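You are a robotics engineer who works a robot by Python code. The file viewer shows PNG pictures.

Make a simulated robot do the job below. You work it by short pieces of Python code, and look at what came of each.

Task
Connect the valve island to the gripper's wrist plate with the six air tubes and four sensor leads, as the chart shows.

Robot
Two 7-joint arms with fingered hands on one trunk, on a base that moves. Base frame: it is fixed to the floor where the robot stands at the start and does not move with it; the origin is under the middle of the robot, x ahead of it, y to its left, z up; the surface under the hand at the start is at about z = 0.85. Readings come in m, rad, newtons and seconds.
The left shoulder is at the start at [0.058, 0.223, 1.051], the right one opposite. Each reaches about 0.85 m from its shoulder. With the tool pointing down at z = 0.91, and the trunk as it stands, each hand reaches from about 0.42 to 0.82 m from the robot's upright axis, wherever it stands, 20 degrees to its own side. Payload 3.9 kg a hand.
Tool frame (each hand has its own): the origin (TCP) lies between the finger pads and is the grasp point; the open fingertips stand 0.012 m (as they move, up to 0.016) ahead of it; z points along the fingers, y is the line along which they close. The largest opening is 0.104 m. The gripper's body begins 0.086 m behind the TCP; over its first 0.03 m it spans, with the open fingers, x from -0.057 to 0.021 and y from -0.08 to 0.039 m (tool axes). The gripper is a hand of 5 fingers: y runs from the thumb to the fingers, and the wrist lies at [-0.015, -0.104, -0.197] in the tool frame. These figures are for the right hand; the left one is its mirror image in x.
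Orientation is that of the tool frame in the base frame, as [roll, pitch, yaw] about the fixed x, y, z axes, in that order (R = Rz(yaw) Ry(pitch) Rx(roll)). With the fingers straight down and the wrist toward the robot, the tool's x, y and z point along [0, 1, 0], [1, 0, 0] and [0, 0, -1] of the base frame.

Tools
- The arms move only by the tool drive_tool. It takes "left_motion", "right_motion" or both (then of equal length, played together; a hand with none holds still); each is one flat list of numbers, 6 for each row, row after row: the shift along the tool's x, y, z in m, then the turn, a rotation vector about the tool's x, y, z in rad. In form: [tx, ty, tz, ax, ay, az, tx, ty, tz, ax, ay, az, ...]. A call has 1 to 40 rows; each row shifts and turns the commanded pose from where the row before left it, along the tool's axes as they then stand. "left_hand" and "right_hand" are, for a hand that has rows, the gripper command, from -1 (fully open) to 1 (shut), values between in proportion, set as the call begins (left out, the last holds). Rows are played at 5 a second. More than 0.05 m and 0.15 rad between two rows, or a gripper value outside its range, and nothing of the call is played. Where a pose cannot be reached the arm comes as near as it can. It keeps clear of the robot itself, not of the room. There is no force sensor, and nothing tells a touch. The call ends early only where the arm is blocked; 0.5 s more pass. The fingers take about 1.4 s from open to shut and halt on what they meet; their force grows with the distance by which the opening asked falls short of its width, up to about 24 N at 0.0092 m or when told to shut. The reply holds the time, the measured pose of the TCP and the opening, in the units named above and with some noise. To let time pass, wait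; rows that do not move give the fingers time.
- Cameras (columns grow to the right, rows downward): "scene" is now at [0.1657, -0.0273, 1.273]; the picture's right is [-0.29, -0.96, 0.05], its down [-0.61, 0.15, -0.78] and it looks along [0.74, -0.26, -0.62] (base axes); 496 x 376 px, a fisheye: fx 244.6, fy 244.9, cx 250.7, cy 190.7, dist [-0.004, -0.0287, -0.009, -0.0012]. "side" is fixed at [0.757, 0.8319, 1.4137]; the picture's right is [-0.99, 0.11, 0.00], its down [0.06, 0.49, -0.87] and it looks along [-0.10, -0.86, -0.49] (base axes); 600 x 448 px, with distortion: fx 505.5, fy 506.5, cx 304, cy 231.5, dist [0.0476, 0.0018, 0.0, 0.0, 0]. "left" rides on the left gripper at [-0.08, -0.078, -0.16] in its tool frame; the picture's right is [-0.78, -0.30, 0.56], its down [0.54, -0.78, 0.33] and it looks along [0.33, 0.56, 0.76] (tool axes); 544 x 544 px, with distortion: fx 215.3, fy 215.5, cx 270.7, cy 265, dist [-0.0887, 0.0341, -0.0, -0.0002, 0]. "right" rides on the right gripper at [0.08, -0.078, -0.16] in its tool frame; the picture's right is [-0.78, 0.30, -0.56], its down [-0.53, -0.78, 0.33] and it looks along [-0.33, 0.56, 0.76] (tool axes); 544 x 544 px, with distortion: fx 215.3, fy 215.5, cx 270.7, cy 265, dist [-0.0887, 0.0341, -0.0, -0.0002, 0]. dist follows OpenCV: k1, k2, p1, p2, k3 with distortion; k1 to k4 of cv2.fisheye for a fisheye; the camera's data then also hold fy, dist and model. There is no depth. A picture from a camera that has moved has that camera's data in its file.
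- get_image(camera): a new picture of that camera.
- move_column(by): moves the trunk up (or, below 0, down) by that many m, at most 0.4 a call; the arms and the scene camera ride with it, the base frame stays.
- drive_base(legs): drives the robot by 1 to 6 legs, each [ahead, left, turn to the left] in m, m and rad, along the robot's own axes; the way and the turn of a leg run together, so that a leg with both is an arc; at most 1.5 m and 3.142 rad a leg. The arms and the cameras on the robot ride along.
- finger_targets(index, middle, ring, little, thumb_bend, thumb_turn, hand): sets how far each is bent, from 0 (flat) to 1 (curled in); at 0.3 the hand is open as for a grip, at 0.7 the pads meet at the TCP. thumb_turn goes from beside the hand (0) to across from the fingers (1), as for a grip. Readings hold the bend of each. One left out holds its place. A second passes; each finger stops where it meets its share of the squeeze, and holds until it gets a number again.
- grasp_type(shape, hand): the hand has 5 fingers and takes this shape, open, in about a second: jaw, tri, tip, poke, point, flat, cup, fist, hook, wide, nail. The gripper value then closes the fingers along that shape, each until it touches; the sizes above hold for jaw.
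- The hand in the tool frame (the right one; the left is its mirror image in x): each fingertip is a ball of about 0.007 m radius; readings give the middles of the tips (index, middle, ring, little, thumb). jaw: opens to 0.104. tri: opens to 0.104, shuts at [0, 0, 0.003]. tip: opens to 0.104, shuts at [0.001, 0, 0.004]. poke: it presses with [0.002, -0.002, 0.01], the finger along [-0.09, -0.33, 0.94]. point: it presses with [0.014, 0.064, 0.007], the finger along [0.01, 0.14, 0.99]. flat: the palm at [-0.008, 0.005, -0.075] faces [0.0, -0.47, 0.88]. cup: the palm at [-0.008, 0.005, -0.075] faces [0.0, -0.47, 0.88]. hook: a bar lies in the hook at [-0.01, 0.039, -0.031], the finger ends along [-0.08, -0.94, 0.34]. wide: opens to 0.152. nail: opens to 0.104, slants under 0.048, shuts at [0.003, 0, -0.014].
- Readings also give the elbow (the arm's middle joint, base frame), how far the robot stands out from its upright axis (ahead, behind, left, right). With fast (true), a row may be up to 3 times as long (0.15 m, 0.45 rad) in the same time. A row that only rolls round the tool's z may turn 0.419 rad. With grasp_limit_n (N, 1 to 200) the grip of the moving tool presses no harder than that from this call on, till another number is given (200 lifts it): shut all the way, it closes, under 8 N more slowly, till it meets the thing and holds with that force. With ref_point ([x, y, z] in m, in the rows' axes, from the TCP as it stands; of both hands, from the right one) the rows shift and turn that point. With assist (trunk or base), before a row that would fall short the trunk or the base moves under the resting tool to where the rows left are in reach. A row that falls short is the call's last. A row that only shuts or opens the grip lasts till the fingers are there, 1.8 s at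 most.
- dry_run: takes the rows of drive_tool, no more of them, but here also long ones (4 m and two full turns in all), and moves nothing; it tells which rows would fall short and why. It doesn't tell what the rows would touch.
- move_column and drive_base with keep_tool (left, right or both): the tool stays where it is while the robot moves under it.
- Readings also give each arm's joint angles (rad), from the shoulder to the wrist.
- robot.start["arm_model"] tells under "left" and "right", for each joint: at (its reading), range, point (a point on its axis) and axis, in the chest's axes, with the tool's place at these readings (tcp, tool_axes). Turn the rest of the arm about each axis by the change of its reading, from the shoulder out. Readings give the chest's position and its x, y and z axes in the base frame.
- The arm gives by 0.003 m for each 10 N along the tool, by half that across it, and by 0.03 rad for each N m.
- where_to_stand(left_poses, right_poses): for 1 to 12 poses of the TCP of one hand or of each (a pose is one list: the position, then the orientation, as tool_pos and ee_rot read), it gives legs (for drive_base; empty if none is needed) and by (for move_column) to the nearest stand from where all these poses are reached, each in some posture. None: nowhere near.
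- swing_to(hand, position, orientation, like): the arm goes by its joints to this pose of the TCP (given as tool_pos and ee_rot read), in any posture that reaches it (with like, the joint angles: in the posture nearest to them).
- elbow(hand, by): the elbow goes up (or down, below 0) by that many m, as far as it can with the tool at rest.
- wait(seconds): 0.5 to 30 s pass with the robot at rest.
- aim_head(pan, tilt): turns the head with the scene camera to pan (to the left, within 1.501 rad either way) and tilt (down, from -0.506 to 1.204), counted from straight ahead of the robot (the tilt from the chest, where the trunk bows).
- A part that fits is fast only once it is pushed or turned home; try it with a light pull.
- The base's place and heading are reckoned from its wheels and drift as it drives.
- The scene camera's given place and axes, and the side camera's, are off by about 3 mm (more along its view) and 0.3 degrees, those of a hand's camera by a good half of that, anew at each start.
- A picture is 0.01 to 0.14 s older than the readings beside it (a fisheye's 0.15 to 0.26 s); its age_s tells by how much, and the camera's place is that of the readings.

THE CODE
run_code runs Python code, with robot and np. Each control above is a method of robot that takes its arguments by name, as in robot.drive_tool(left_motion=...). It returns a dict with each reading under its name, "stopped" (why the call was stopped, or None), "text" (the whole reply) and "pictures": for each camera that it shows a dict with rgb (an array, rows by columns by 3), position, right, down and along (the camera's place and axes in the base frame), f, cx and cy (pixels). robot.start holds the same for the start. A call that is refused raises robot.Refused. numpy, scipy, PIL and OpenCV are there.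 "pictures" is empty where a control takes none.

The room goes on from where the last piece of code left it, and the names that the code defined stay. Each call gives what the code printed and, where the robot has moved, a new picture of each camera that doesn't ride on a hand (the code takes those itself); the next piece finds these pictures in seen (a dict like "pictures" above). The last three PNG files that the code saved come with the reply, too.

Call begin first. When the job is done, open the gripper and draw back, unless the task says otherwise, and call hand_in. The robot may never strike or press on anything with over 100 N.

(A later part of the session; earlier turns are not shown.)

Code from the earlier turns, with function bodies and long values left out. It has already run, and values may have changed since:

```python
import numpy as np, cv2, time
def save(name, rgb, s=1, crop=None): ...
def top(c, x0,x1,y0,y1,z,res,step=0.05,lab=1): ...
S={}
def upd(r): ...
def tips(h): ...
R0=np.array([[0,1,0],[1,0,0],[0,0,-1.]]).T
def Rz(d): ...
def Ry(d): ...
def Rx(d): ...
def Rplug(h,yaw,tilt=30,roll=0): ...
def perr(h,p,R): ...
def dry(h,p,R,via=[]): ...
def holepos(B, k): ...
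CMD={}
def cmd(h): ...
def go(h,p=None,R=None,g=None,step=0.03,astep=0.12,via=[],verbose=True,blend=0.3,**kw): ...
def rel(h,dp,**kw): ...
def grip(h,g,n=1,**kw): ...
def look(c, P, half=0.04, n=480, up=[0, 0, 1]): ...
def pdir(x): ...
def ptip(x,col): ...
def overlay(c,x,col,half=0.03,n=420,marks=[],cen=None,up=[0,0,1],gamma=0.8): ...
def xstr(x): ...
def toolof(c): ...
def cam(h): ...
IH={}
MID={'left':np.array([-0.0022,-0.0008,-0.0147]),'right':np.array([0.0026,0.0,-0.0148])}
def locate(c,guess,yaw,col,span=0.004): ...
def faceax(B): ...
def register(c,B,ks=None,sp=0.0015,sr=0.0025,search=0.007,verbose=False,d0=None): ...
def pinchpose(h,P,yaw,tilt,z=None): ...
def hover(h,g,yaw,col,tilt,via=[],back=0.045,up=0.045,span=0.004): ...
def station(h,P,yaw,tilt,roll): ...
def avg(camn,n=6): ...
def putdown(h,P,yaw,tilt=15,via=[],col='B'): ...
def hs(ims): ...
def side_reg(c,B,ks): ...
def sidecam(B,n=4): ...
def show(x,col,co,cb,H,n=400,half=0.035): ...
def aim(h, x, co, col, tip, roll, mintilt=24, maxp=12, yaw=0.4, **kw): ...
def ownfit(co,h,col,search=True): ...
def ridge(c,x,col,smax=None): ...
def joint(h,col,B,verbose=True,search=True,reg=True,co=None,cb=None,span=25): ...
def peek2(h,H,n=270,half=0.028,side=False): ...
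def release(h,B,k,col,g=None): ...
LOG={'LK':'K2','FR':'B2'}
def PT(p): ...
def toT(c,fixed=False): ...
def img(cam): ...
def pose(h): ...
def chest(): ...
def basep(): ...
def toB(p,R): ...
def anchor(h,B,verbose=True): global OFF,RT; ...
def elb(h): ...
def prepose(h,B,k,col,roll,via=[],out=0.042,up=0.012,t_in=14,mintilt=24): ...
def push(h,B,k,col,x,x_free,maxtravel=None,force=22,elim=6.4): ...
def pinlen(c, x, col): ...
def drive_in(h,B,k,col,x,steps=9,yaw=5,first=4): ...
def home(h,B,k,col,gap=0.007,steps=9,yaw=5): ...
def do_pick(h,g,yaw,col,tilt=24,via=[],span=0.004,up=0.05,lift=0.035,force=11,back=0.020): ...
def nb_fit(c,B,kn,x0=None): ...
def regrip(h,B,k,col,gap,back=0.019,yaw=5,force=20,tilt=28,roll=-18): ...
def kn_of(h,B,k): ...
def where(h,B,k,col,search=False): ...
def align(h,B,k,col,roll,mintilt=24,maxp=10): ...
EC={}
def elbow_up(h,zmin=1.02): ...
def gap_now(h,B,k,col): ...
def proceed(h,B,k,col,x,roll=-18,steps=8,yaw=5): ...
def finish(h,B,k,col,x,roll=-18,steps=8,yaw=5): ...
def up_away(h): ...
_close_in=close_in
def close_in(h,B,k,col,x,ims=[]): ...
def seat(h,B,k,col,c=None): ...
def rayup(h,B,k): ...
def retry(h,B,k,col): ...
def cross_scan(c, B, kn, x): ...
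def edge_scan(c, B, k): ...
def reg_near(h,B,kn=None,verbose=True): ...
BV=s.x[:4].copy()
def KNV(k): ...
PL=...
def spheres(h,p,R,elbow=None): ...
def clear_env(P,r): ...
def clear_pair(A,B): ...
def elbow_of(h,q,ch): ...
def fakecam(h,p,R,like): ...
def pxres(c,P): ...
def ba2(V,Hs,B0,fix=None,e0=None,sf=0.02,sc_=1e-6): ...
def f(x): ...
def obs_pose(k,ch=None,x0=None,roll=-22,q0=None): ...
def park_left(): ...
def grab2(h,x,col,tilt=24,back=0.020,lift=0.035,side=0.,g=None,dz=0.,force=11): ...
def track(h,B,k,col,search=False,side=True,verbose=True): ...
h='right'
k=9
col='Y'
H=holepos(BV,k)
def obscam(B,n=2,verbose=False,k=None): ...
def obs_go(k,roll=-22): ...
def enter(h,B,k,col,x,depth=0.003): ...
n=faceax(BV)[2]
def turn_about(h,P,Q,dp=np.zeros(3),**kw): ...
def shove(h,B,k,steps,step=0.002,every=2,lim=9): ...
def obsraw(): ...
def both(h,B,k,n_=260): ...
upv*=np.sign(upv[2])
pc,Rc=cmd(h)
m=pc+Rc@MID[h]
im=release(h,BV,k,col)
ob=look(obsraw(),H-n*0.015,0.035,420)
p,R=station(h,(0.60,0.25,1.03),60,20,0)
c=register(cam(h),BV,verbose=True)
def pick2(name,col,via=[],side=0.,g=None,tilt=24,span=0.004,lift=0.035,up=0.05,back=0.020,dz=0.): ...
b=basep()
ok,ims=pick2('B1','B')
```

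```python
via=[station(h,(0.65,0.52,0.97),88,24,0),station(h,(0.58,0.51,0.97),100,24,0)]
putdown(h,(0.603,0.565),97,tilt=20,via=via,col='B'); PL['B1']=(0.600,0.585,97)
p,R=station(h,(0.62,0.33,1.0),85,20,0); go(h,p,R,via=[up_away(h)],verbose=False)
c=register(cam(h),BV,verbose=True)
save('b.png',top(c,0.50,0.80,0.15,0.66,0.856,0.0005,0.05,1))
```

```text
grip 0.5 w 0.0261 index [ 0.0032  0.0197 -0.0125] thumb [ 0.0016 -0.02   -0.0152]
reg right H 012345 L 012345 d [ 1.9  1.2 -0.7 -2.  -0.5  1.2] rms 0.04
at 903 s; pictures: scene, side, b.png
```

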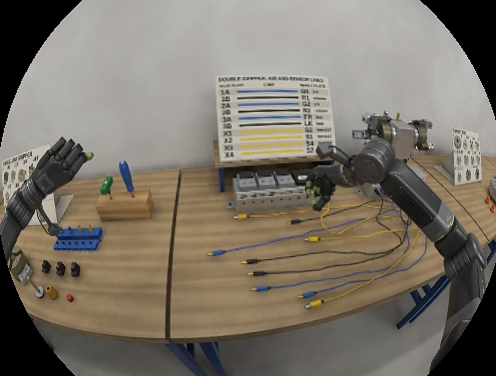

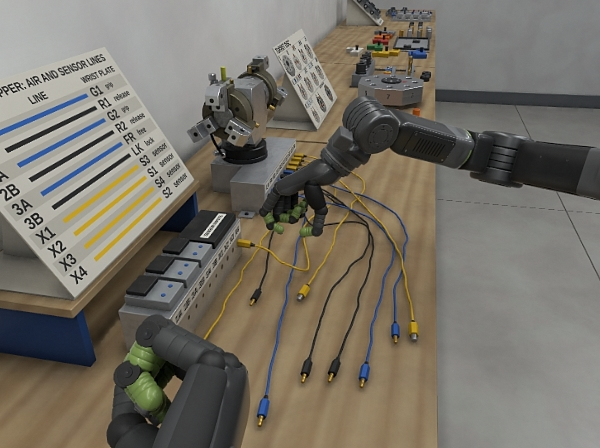

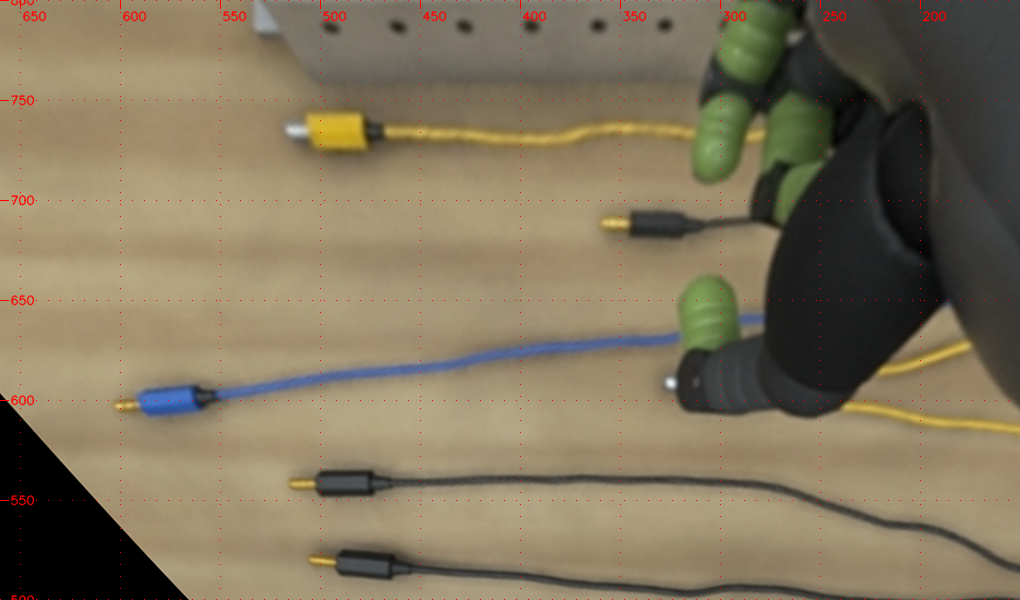

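```python
PL['B1']=(0.598,0.591,95); PL['K1']=(0.689,0.345,89)
ok,ims=pick2('K1','K',up=0.06)
save('a.png',hs(ims),1.3)
if ok:
    via=[station(h,(0.675,0.36,0.92),90,24,0),station(h,(0.655,0.45,0.92),92,24,0)]
    go(h,*via[1],via=via[:1],step=0.015)
    c=img('scene'); save('b.png',c['rgb'],3,crop=(230,150,470,330))
```

```text
plug F [687.7 343.5 855. ] yaw 88.1 pitch -0.1 roll -0 score [92.]
down err [-0.3 -0.8  0.1] tips z [856.6 858.5]
grip 1 w 0.0083 index [ 0.0044  0.0101 -0.0125] thumb [ 0.0026 -0.014  -0.0156]
held w 0.0071
grip 1 w 0.0062 index [ 0.0046  0.009  -0.0131] thumb [ 0.0036 -0.013  -0.0151]
right at [0.6541 0.454  0.9067] err [-1.2 -0.2  0.9] [-0.2  0.2 -0.2] w 0.0062
at 913 s; pictures: scene, side, a.png, b.png
```

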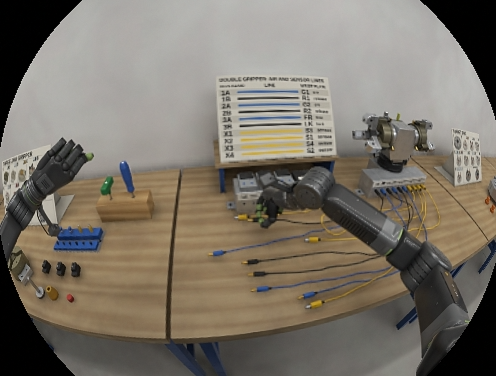

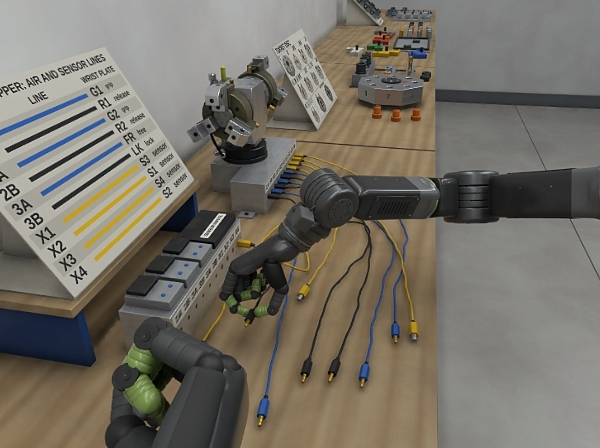

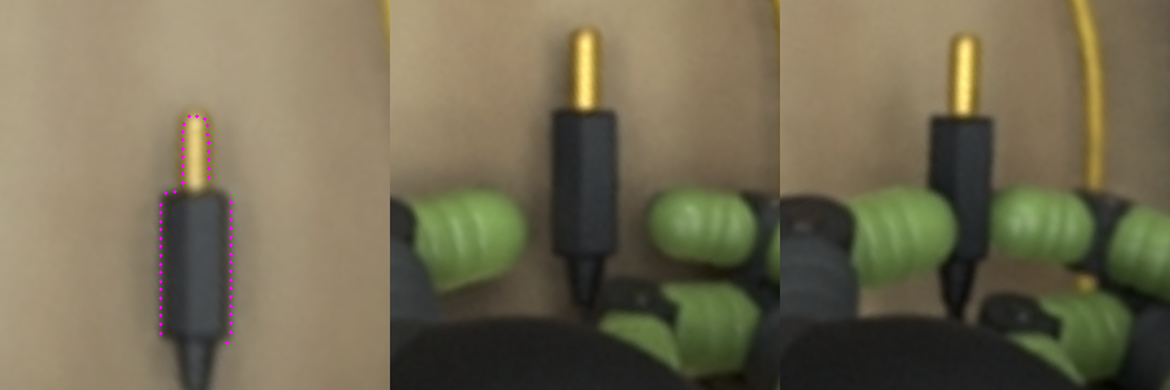

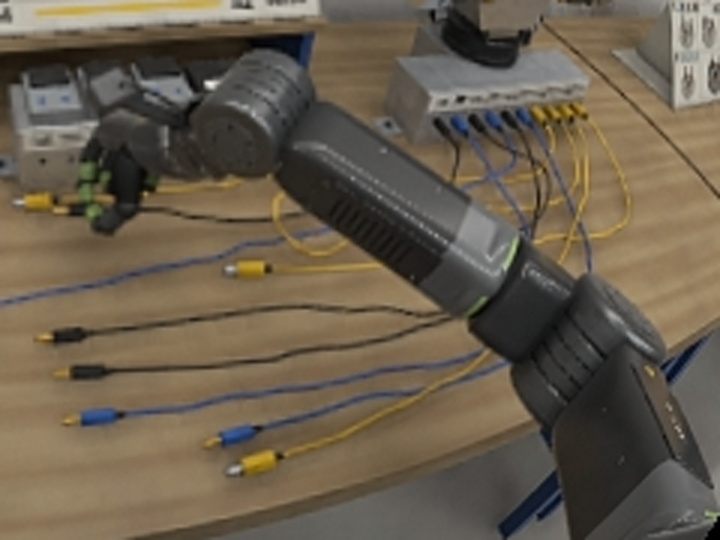

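```python
putdown(h,(0.642,0.535),94,tilt=20,via=[station(h,(0.645,0.50,0.905),94,22,0)],col='K'); PL['K1']=(0.64,0.555,94)
p,R=station(h,(0.60,0.30,1.05),85,15,0); go(h,p,R,via=[up_away(h)],verbose=False); elbow_up(h)
c=register(cam(h),BV,verbose=True)
save('b.png',top(c,0.45,0.80,0.2,0.66,0.856,0.0006,0.05,1))
sd=avg('side',3); save('a.png',sd['rgb'],4,crop=(200,130,440,330))
```

```text
grip 0.5 w 0.0258 index [ 0.0023  0.0199 -0.0133] thumb [ 0.0034 -0.0217 -0.0147]
reg right H 01234567 L 01234567 d [ 0.7  0.4  0.1 -0.  -0.4  1.7] rms 0.06
at 921 s; pictures: scene, side, b.png, a.png
```

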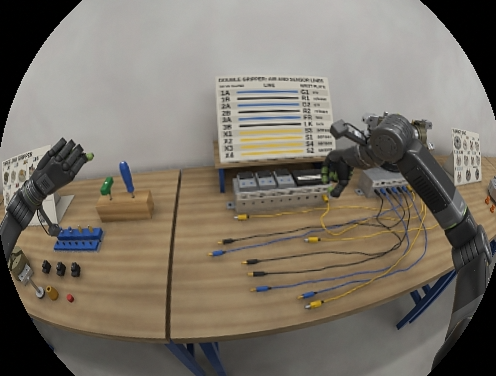

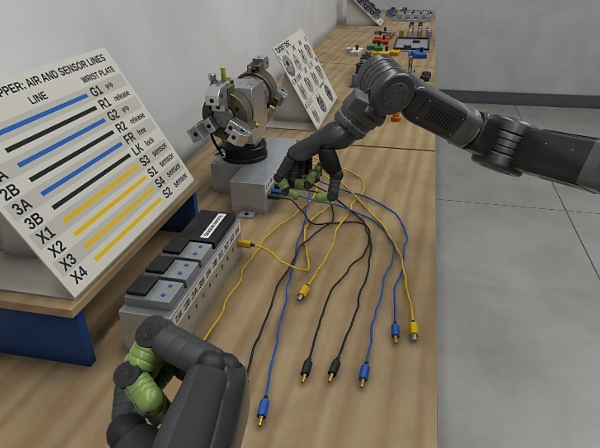

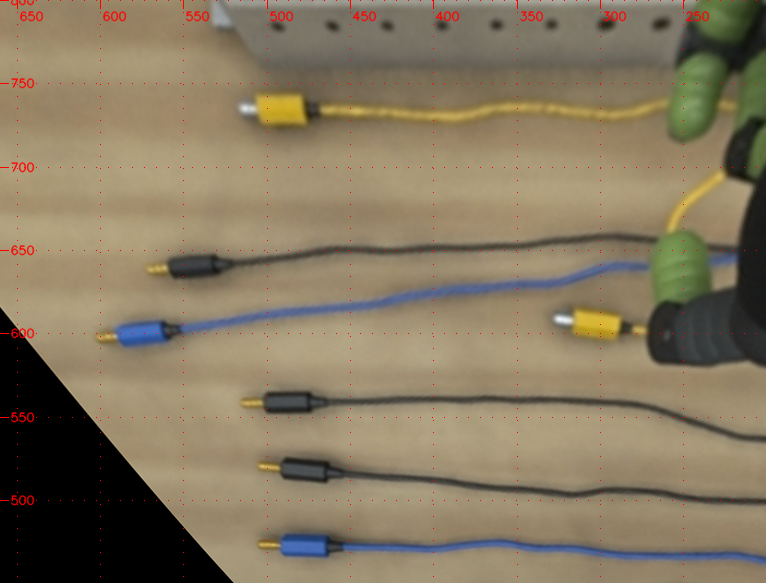

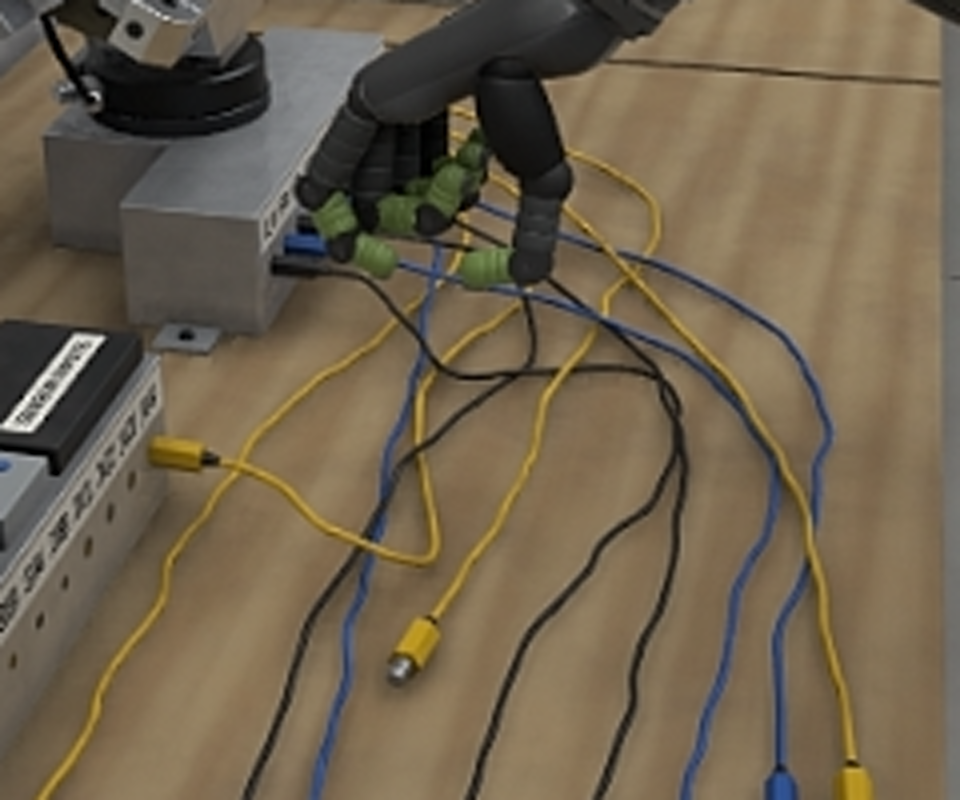

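```python
PL['K1']=(0.639,0.559,95)
ok,ims=pick2('Y3','Y',g=0.48)
if ok:
    k=8; col='Y'; H=holepos(BV,k); roll=-24
    via=[station(h,(0.61,0.29,0.94),75,24,0),station(h,(0.63,0.22,0.95),35,24,-10),station(h,(0.66,0.21,0.94),5,24,-18)]
    prepose(h,BV,k,col,roll,via=via,out=0.038); elbow_up(h)
    obs_go(k,roll)
    x,co,cb,sc=track(h,BV,k,col,True); ims+=show(x,col,co,cb,H,300,0.035)
save('a.png',hs(ims))
```

```text
plug F [607.  315.5 856. ] yaw 81.8 pitch -0.0 roll -8 score [72.]
down err [ 0.8 -0.7  0.8] tips z [856.9 859. ]
grip 1 w 0.0095 index [ 0.0041  0.0117 -0.0128] thumb [ 0.0021 -0.0148 -0.0146]
held w 0.0079
grip 1 w 0.0078 index [ 0.0044  0.0102 -0.0133] thumb [ 0.0021 -0.0148 -0.0146]
q [1.14, 0.426, -1.098, 1.22, -0.077, -1.862, 2.063] elbow [0.352 0.224 0.997]
elbow [0.357 0.217 1.019] [1.23, 0.454, -1.267, 1.213, 0.077, -1.861, 2.161] None
obs 8 [ 33.7   7.8  15.9 -25.6 103.1  69.8] {'ce': np.float64(0.035), 'cp': np.float64(0.045), 'res': np.float64(1.6), 'uv': array([456.,  88.]), 'reach': np.float64(0.599), 'pen': np.float64(0.0)} q [ 1.24  0.07 -1.09  0.77  0.11  0.63 -0.46] e 0.000 m 0.47 elbow [0.39 0.79 1.02]
left [0.7687 0.4647 1.0691] [0.384 0.801 1.004] [1.208, 0.087, -1.028, 0.829, 0.024, 0.597, -0.424]
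reg left H 45678 L 23456789 d [ 0.4 -0.4  1.2 -0.1  0.2 -0.7] rms 0.11
 tip-hole [-36.6  -4.5  12.8] yaw -0.0 pitch 9.4 F [20.1 -1.9 -5.8] tilt 15.2 side 4.2 sc [40. 38.] reg 10 13 rms 0.11
at 938 s; pictures: scene, side, a.png
```

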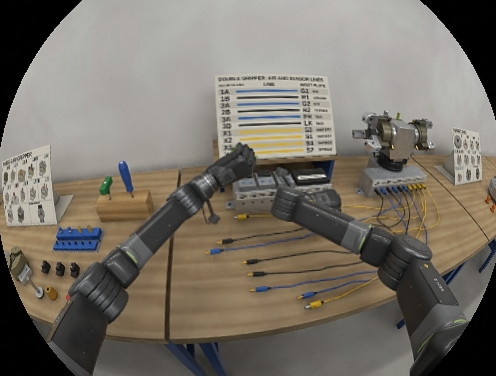

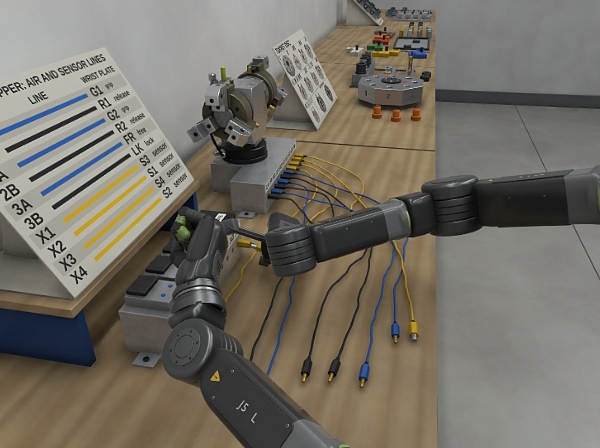

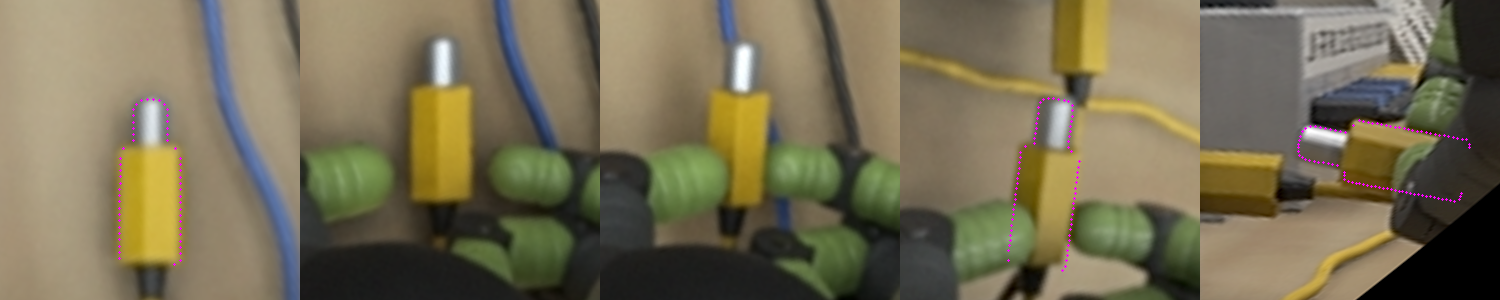

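```python
open('lib31.py','w').write('''
def approach(h,B,k,col,x,co,roll,mintilt=22):
    H=holepos(B,k); n=faceax(B)[2]
    aim(h,x,co,col,H-n*0.028+[0,0,0.006],roll,mintilt,10,np.degrees(B[3])-2)
    x,co,cb,sc=track(h,B,k,col)
    return _close_in(h,B,k,col,x,[],((0.016,0.001),(0.008,0.),(0.003,0.)))
def turn_about(h,P,Q,dp=np.zeros(3),**kw):
    p,R=cmd(h); return go(h,P+Q@(p-P)+dp,Q@R,blend=0,verbose=False,step=0.004,astep=0.04,**kw)
def enter2(h,B,k,col,x):
    H=holepos(B,k); n=faceax(B)[2]; x0=x
    x2,ims=enter(h,B,k,col,x,0.003); d=(ptip(x2,col)-H)@n
    if d<0.0006: print('NOT IN'); return False,x2,ims
    yw,pt=np.degrees([x0[3]-B[3],x0[4]])
    turn_about(h,H,Rz(-yw)@Ry(pt*0.5),n*0.0005); rel(h,n*0.002+[0,0,0.03*np.sin(np.radians(pt*0.35))],verbose=False)
    x3,co,cb,sc=track(h,B,k,col); d=(ptip(x3,col)-H)@n
    return d>0.002,x3,ims+show(x3,col,co,cb,H,300,0.025)
def unload(h,B):
    n=faceax(B)[2]; e=perr(h,*CMD[h])[0]@n; rel(h,n*min(0,e/1000+0.001),step=0.003,verbose=False)
def regrip2(h,B,k,col,gap,roll,back=0.020,yaw=5,force=24,tilt=28,up=None,side=0.0003):
    H=holepos(B,k); n=faceax(B)[2]; grip(h,0.6 if col!='Y' else 0.52)
    Rn=Rplug(h,np.degrees(B[3])-yaw,tilt,roll); y=Rn[:,1]-n*(Rn[:,1]@n); y/=np.linalg.norm(y); upv=np.cross(n,y); upv*=np.sign(upv[2])
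    P=H-n*(gap+back)+upv*(0.0025 if up is None else up)+y*side
    go(h,P-Rn@MID[h]-OFFH,Rn,step=0.004,astep=0.05,blend=0,verbose=False)
    a=both(h,B,k); grip(h,1,n=2,grasp_limit_n=force); return [a]
''')
exec(open('lib31.py').read()); OFFH=np.zeros(3)
x,ims=approach(h,BV,k,col,x,co,roll)
print('EC',np.round(EC[h][0]*1000,1))
save('a.png',hs(ims),2)
```

```text
tip-hole [-27.    0.9   6.5] yaw 2.7 pitch 5.2 F [20.5 -2.1 -4.9] tilt 15.7 side 2.4 sc [39. 40.] reg 11 13 rms 0.16
 tip-hole [-17.7   1.5  -0. ] yaw 5.3 pitch 5.4 F [19.6 -2.8 -5.5] tilt 14.3 side 0.1 sc [38. 31.] reg 11 13 rms 0.18
 tip-hole [-8.  -1.   0.9] yaw 4.7 pitch 5.1 F [19.5 -2.9 -5.4] tilt 14.9 side 0.5 sc [26. 16.] reg 10 13 rms 0.30
 tip-hole [-4.3 -0.4 -0.5] yaw 5.9 pitch 5.2 F [19.3 -2.7 -5.2] tilt 14.2 side -0.5 sc [25. 17.] reg 10 13 rms 0.38
EC [ 0.2 -1.7  0.2]
at 942 s; pictures: scene, side, a.png
```

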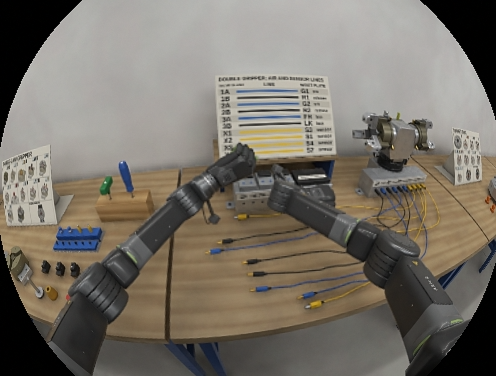

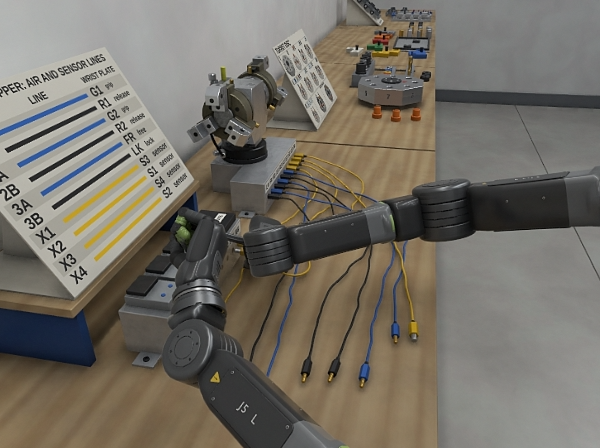

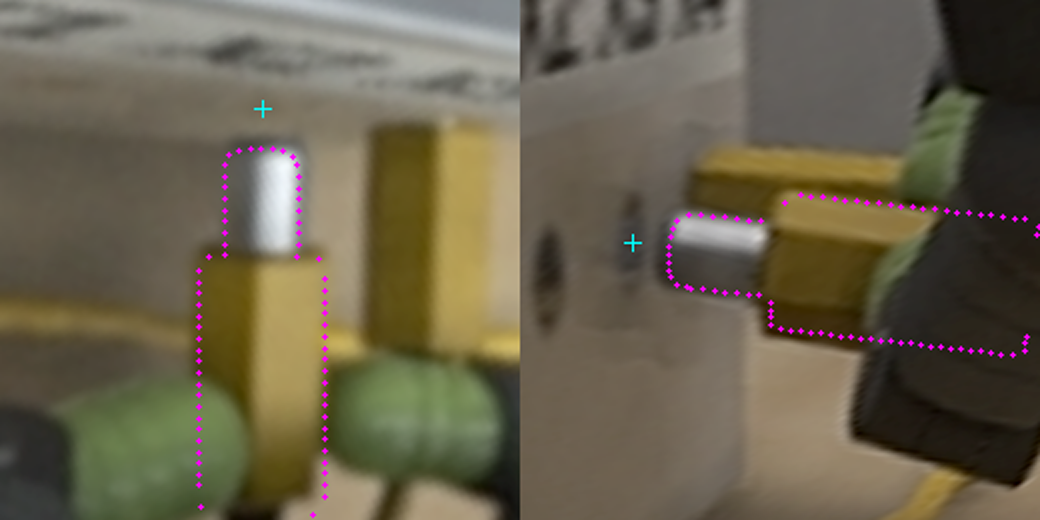

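```python
ok,x3,ims=enter2(h,BV,k,col,x); print(ok)
save('a.png',hs(ims),1.25)
```

```text
tip-hole [-2.2 -0.  -0.8] yaw 6.3 pitch 5.3 F [19.3 -2.9 -5.5] tilt 14.1 side -0.9 sc [22. 20.] reg 8 13 rms 0.43
 tip-hole [-3.4  0.3  0.8] yaw 5.8 pitch 5.3 F [19.3 -2.8 -5.1] tilt 14.3 side -0.5 sc [21. 13.] reg 9 13 rms 0.43
 tip-hole [-2.3 -0.5 -0.5] yaw 4.7 pitch 5.4 F [19.5 -2.5 -5.2] tilt 14.6 side 0.6 sc [23. 17.] reg 8 13 rms 0.43
 tip-hole [ 1.1 -0.  -0.4] yaw 4.2 pitch 3.9 F [18.4 -2.8 -5.6] tilt 16.2 side 0.4 sc [25. 17.] reg 0 13 rms 0.57
entered, err [-2.  -1.3  1. ]
 tip-hole [4.1 8.4 6.7] yaw 11.8 pitch 9.7 F [ 20.8  -6.2 -11.4] tilt 3.1 side -7.9 sc [10. 13.] reg 0 13 rms 0.84
True
at 949 s; pictures: scene, side, a.png
```

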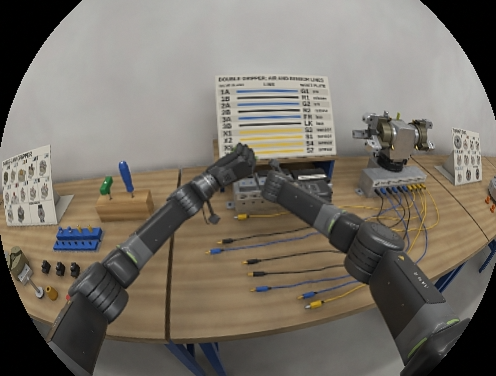

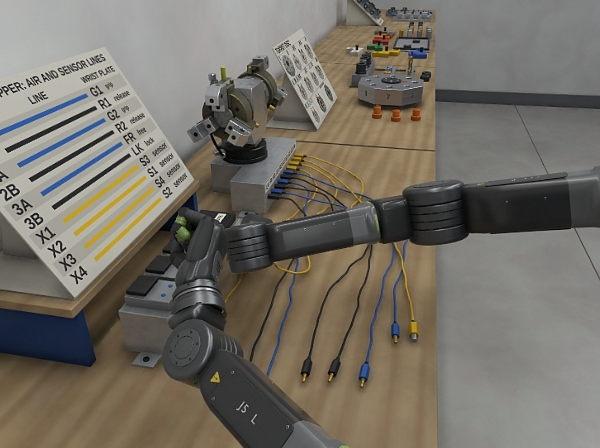

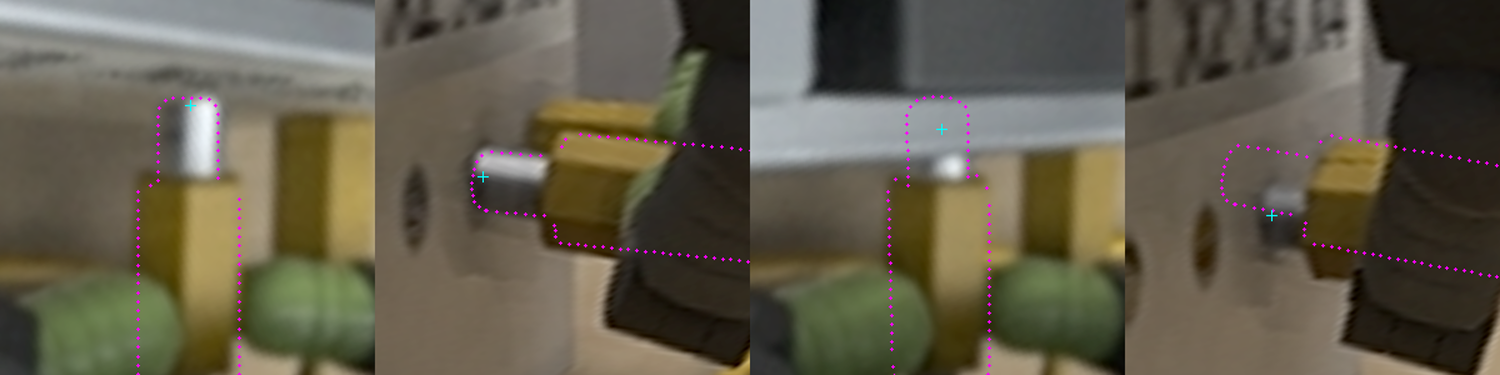

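```python
grip(h,1,n=2,grasp_limit_n=18)
ims=shove(h,BV,k,2,every=2); unload(h,BV)
OFFH=EC[h][0]*0.5
ims+=regrip2(h,BV,k,col,0.0055,roll)
ims+=shove(h,BV,k,7,every=2)
save('a.png',hs(ims),1.0)
```

```text
grip 1 w 0.0067 index [ 0.0037  0.0098 -0.0124] thumb [ 0.0014 -0.0139 -0.0152]
lag,thumb offset [(0.8, -3.3), (2.6, -3.3)]
grip 0.52 w 0.0259 index [ 0.0022  0.0198 -0.0142] thumb [ 0.0014 -0.0217 -0.0154]
grip 1 w 0.0083 index [ 0.003   0.0111 -0.0128] thumb [ 0.0022 -0.014  -0.0139]
lag,thumb offset [(1.2, -0.8), (3.0, -2.7), (2.8, -3.0), (1.7, -3.7), (3.1, -3.5), (4.5, -3.5), (4.1, -4.3)]
at 960 s; pictures: scene, side, a.png
```

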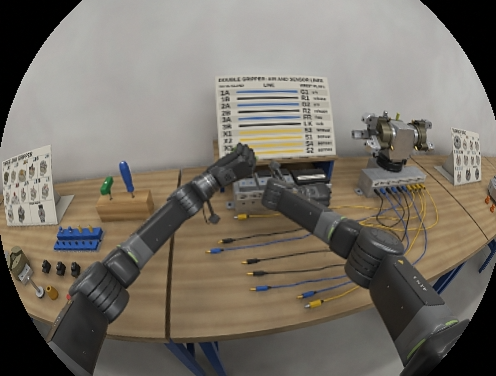

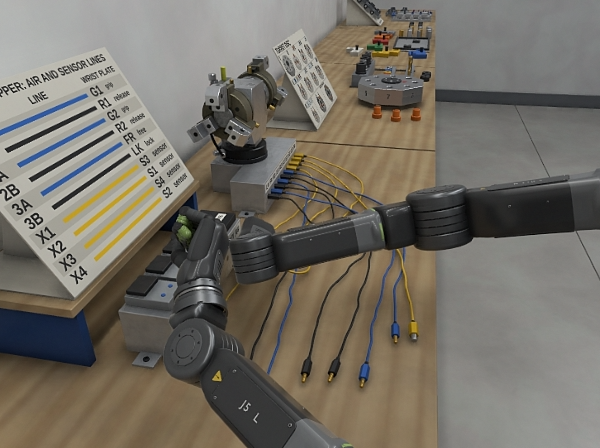

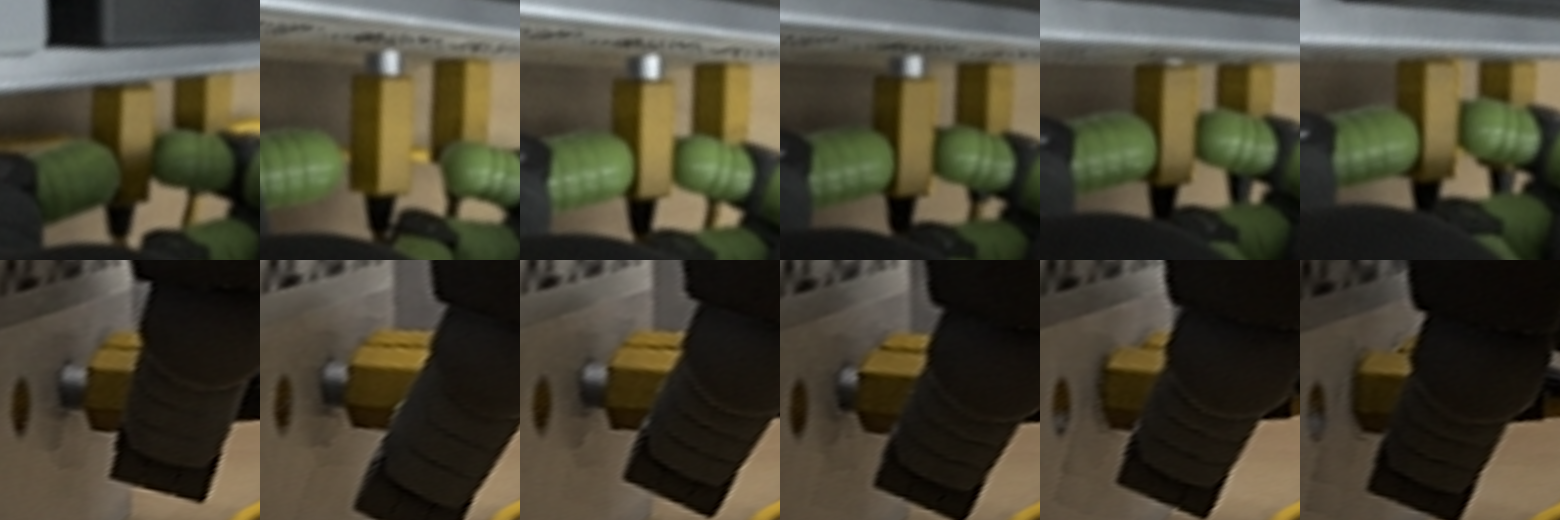

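```python
shove(h,BV,k,1)
im=release(h,BV,k,col); LOG.append(('X3','Y3')) if isinstance(LOG,list) else LOG.update({'X3':'Y3'})
ob=look(obsraw(),H-n*0.015,0.035,420)
def park_left():
    p,R=cmd('left'); b=basep()
    go('left',[b[0]+0.56,b[1]+0.24,1.20],R,via=[(p+[-0.04,0.05,0.05],R)],verbose=False); print('left parked',pose('left')[0],elb('left'))
park_left()
p,R=station(h,(0.62,0.36,1.02),70,15,0); go(h,p,R,verbose=False)
c=register(cam(h),BV,verbose=True); xb,sc=locate(c,PL['Y1'],90,'Y'); print(xstr(xb),sc)
upd(robot.grasp_type(shape='point',hand=h)); print(S['right_fingertips'])
save('a.png',hs([im,ob])); save('b.png',top(c,0.50,0.80,0.2,0.66,0.856,0.0006,0.05,1))
```

```text
lag,thumb offset [(5.5, -6.3)]
grip 1 w 0.0076 index [ 0.004   0.0106 -0.0131] thumb [-0.0011 -0.0125 -0.0151]
grip 0.5 w 0.0261 index [ 0.0014  0.0204 -0.0137] thumb [ 0.0021 -0.0213 -0.0153]
seat 8 gap mm 0.5 score 3 reg 10
left parked [0.607  0.8059 1.2021] [0.205 1.089 1.08 ]
reg right H 0123456 L 0123456 d [-0.2  2.3 -0.1  1.1  1.3 -1.1] rms 0.05
F [734.4 503.1 856. ] yaw 89.9 pitch -0.0 roll -12 [48.4219]
[[0.014, 0.067, -0.0019], [-0.0097, -0.0076, -0.0549], [-0.0237, -0.0114, -0.0574], [-0.0385, -0.0108, -0.0614], [0.019, 0.0332, -0.0262]]
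at 977 s; pictures: scene, side, a.png, b.png
```

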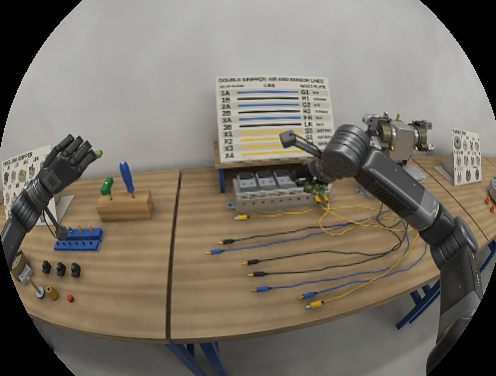

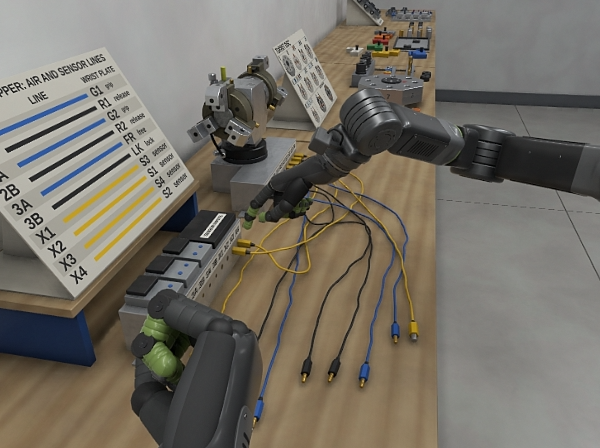

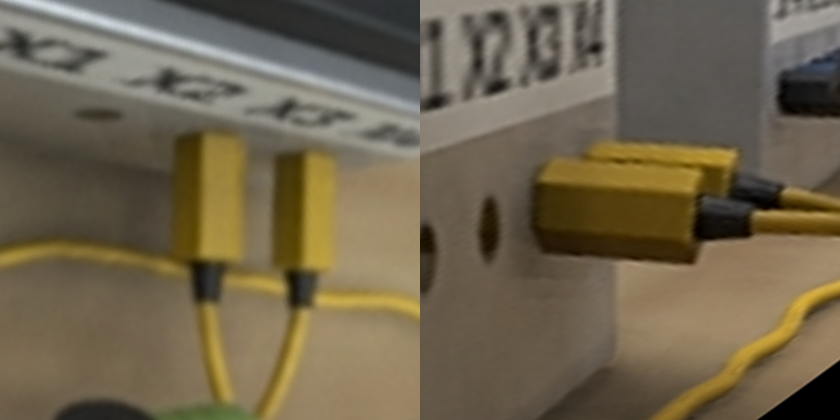

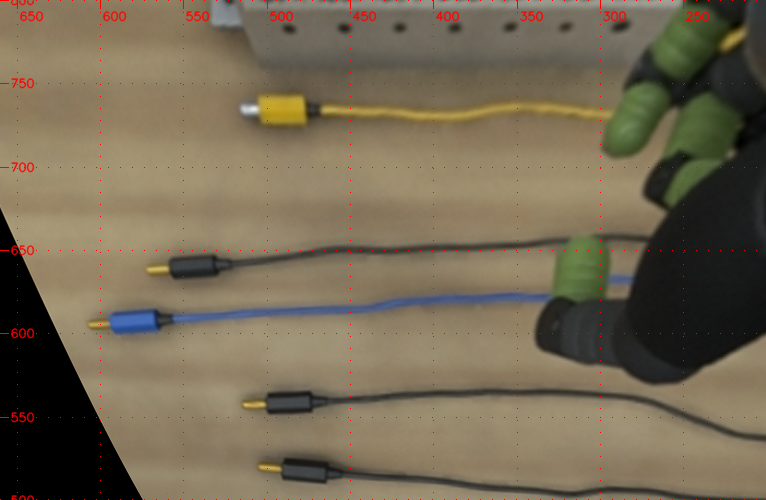

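```python
Rh=Rx(-15)@Ry(-8)@R0; tipo=np.array([0.014,0.0665,-0.0015])
def tp(P): return np.array(P)-Rh@tipo
print(dry(h,tp((0.7495,0.488,0.86)),Rh,via=[(tp((0.70,0.488,0.98)),Rh),(tp((0.745,0.488,0.90)),Rh)]))
go(h,tp((0.735,0.488,0.91)),Rh,via=[(tp((0.70,0.47,0.99)),Rh)]); elbow_up(h)
go(h,tp((0.7485,0.488,0.878)),Rh,step=0.008,blend=0.5)
c=register(cam(h),BV,verbose=True); print(tips(h)[0],toolof(c)[0]+toolof(c)[1]@tipo)
save('a.png',hs([look(c,[0.745,0.488,0.865],0.04,450,up=[1,0,0]),look(avg('side',2),[0.745,0.488,0.88],0.07,450)]))
```

```text
every row is in reach
right fingertips at the last pose, as now bent (base frame): [[0.868, 0.21, 0.861], [0.789, 0.225, 0.908], [0.78, 0.214, 0.913], [0.776, 0.202, 0.921], [0.837, 0.231, 0.878]]
right at [0.6711 0.4698 0.9039] err [ 1.7 -1.9  0.7] [ 0.2 -0.1 -0.3] w 0.0002
right at [0.683  0.4732 0.8706] err [ 0.2  1.5 -0.6] [ 0.2 -0.1 -0.3] w 0.0002
reg right H 1 L  d [ 1.4  1.5  0.3  0.3 -0.5  1.2] rms 0.01
[0.7453 0.4889 0.8755] [0.7508 0.488  0.8781]
at 981 s; pictures: scene, side, a.png
```

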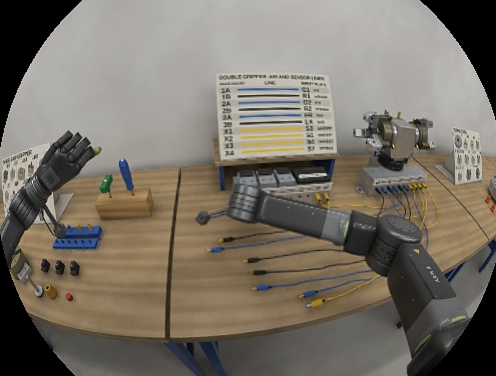

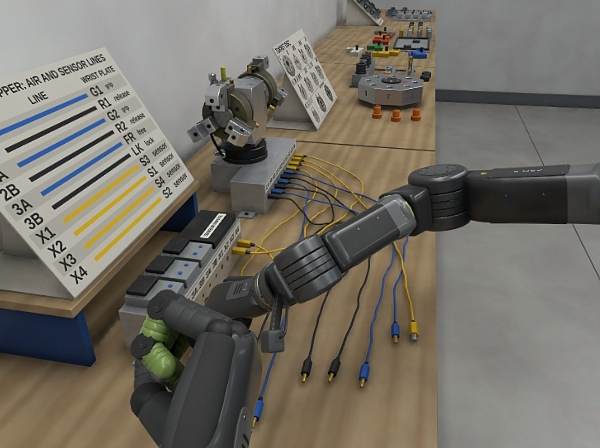

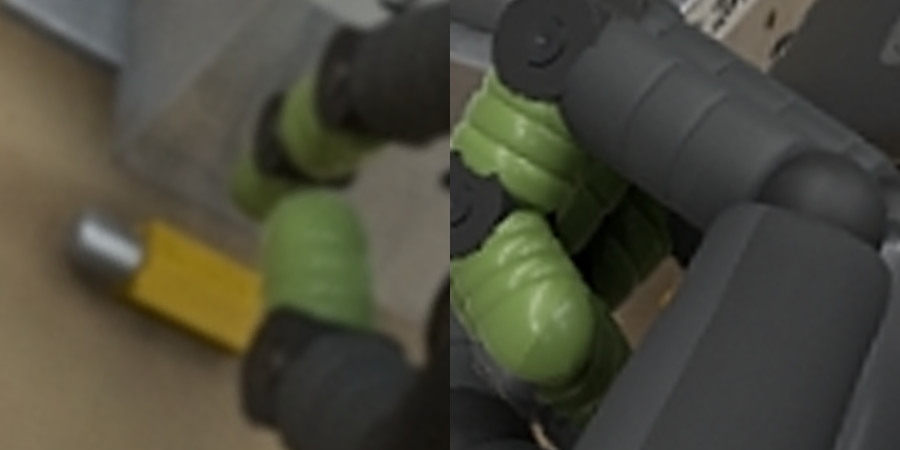

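```python
print(S['right_fingertips'][0]); tipo=np.array([0.014,0.063,0.0003])
go(h,tp((0.750,0.487,0.872)),Rh,step=0.005,blend=0,verbose=False); print(tips(h)[0],S['right_fingertips'][0])
go(h,tp((0.750,0.487,0.859)),Rh,step=0.004,blend=0); print(tips(h)[0],S['right_fingertips'][0])
i1=look(cam(h),[0.735,0.488,0.86],0.05,400,up=[1,0,0])
go(h,tp((0.707,0.487,0.859)),Rh,step=0.005,blend=0); print(tips(h)[0],S['right_fingertips'][0])
i2=look(cam(h),[0.70,0.488,0.86],0.05,400,up=[1,0,0])
rel(h,[0.004,0,0.008],verbose=False); rel(h,[-0.01,0,0.06],verbose=False)
p,R=station(h,(0.64,0.41,0.99),80,20,0); go(h,p,R,verbose=False)
upd(robot.grasp_type(shape='nail',hand=h)); grip(h,0.46)
c=register(cam(h),BV,verbose=True)
save('a.png',hs([i1,i2])); save('b.png',top(c,0.55,0.80,0.3,0.66,0.856,0.0005,0.05,1))
```

```text
[0.0142, 0.0628, 0.0]
[0.7497 0.488  0.8739] [0.0142, 0.0628, 0.0]
right at [0.6882 0.47   0.855 ] err [ 0.6 -1.3  0.6] [-0.1  0.   0.1] w 0.0002
[0.7504 0.4861 0.8597] [0.0142, 0.0628, 0.0]
right at [0.6447 0.4702 0.8554] err [ 0.2 -1.1  1. ] [-0.  -0.1  0. ] w 0.0002
[0.7069 0.4862 0.8603] [0.0142, 0.0628, 0.0]
grip 0.46 w 0.0281 index [ 0.0014  0.0201 -0.0136] thumb [ 0.0022 -0.0218 -0.0153]
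reg right H 0123 L 0123 d [-0.   0.5  0.6 -0.   1.   0.7] rms 0.06
at 991 s; pictures: scene, side, a.png, b.png
```

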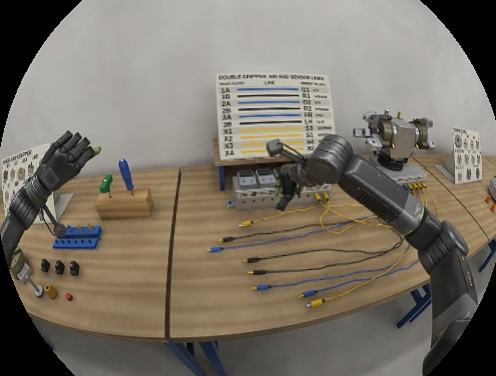

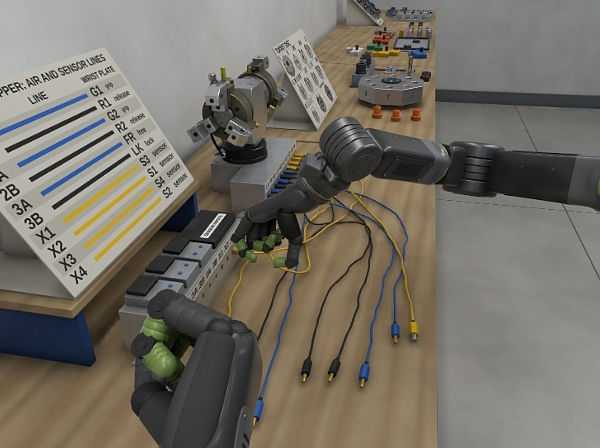

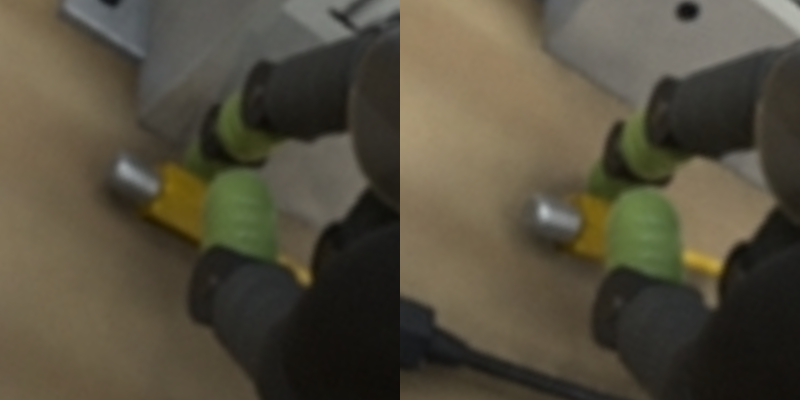

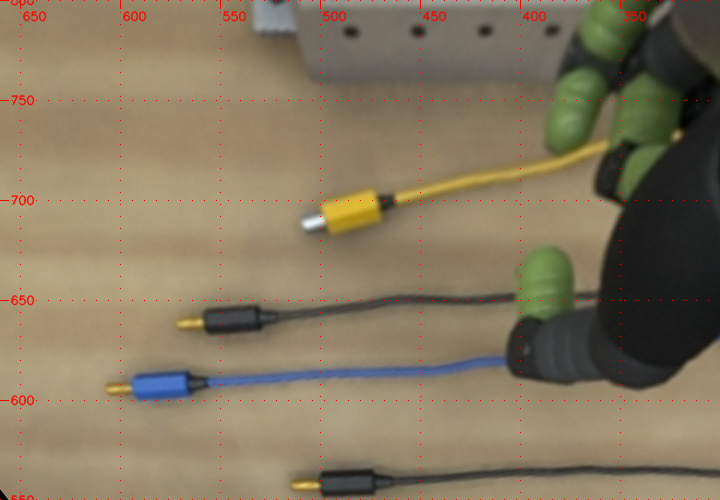

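```python
def grab2(h,x,col,tilt=24,back=0.020,lift=0.035,side=0.,g=None,dz=0.,force=11,hyaw=None):
    yaw=np.degrees(x[3]) if hyaw is None else hyaw; p,R=pinchpose(h,x[:3]-pdir(x)*back,yaw,tilt); p=p+R[:,1]*side+[0,0,dz]
    go(h,p+[0,0,0.016],R,step=0.015,verbose=False,blend=0.5,g=g)
    go(h,p,R,step=0.005,verbose=False,blend=0); e,_=perr(h,p,R); print('down err',np.round(e,1),'tips z',np.round(tips(h)[[0,4],2]*1000,1))
    c1=cam(h); grip(h,1,grasp_limit_n=5)
    rel(h,[0,0,lift],step=0.008,verbose=False); c2=cam(h); IH.pop(h,None); print('held w',S[h+'_grip_width'])
    m=lambda c: c['tool'][0]+c['tool'][1]@MID[h]
    ims=[look(c,m(c)+pdir(x)*0.006,0.036,300,up=Rz(yaw)[:,0]) for c in (c1,c2)]
    if S[h+'_grip_width']<0.003: print('missed'); return False,ims
    grip(h,1,n=2,grasp_limit_n=force); return True,ims
p,R=pinchpose(h,(0.685,0.45),90,24,0.91); go(h,p,R,g=0.44,verbose=False,grasp_limit_n=5)
c=cam(h); xb,sc=locate(c,(0.691,0.497),106,'Y'); print(xstr(xb),sc)
ims=[overlay(c,xb,'Y',0.036,300,up=[0,1,0])]
if sc[0]>30:
    ok,i2=grab2(h,xb,'Y',hyaw=94,side=-0.003); ims+=i2
save('a.png',hs(ims),1.3)
```

```text
F [689.7 496.6 856. ] yaw 105.5 pitch -0.1 roll -8 [66.1043]
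down err [0.8 0.4 2.2] tips z [859.4 861. ]
grip 1 w 0.0107 index [ 0.0036  0.0112 -0.0137] thumb [ 0.0029 -0.0161 -0.0157]
held w 0.0099
grip 1 w 0.0079 index [ 0.0028  0.0119 -0.0137] thumb [ 0.0032 -0.0138 -0.0154]
at 1000 s; pictures: scene, side, a.png
```

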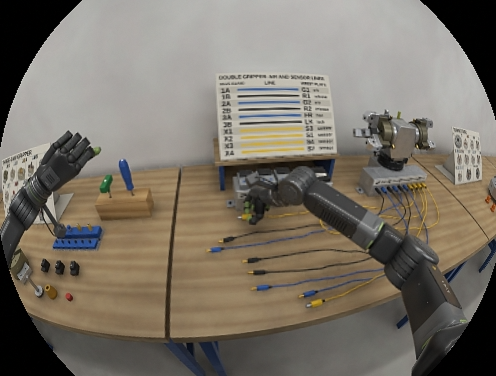

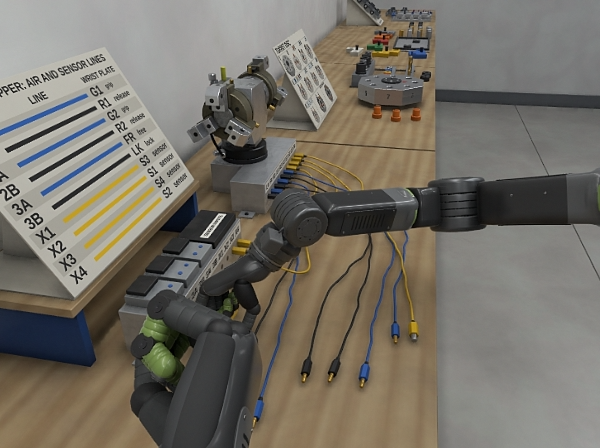

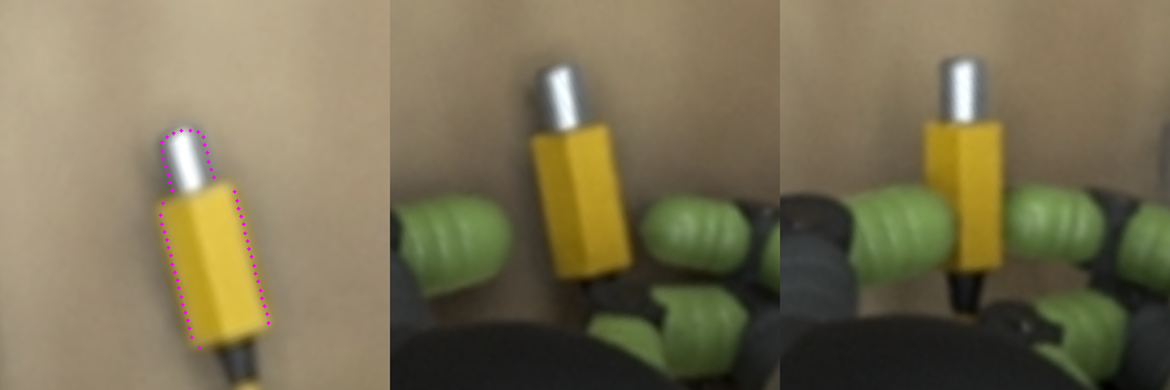

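```python
k=7; col='Y'; H=holepos(BV,k); roll=-24
via=[station(h,(0.66,0.47,0.915),88,24,0),station(h,(0.605,0.41,0.925),60,24,0),station(h,(0.595,0.32,0.94),25,24,-8),station(h,(0.62,0.25,0.945),0,24,-15),station(h,(0.665,0.25,0.935),0,24,-20)]
prepose(h,BV,k,col,roll,via=via,out=0.038,mintilt=22); elbow_up(h)
i0=img('scene')['rgb']
obs_go(k,roll)
x,co,cb,sc=track(h,BV,k,col,True); ims=show(x,col,co,cb,H,400,0.035)
save('a.png',hs(ims+[co['rgb']]))
```

```text
q [1.457, 0.398, -1.648, 1.169, 0.445, -1.864, 2.353] elbow [0.387 0.233 1.071]
obs 7 [ 33.2   7.7  16.  -28.3  95.1  62.5] {'ce': np.float64(0.035), 'cp': np.float64(0.045), 'res': np.float64(1.4), 'uv': array([461., 120.]), 'reach': np.float64(0.607), 'pen': np.float64(0.0)} q [ 1.29  0.1  -1.12  0.68  0.09  0.69 -0.19] e 0.000 m 0.50 elbow [0.39 0.8  1.02]
left [0.7884 0.4878 1.0529] [0.39  0.802 1.022] [1.281, 0.103, -1.119, 0.696, 0.082, 0.689, -0.192]
reg left H 234567 L 0123456789 d [-0.2  0.8  0.5  0.3  1.1 -2. ] rms 0.08
 tip-hole [-35.4  -3.2   6.1] yaw 0.0 pitch -1.6 F [18.4 -3.1 -2.7] tilt 23.6 side -0.3 sc [35. 39.] reg 11 16 rms 0.08
at 1011 s; pictures: scene, side, a.png
```

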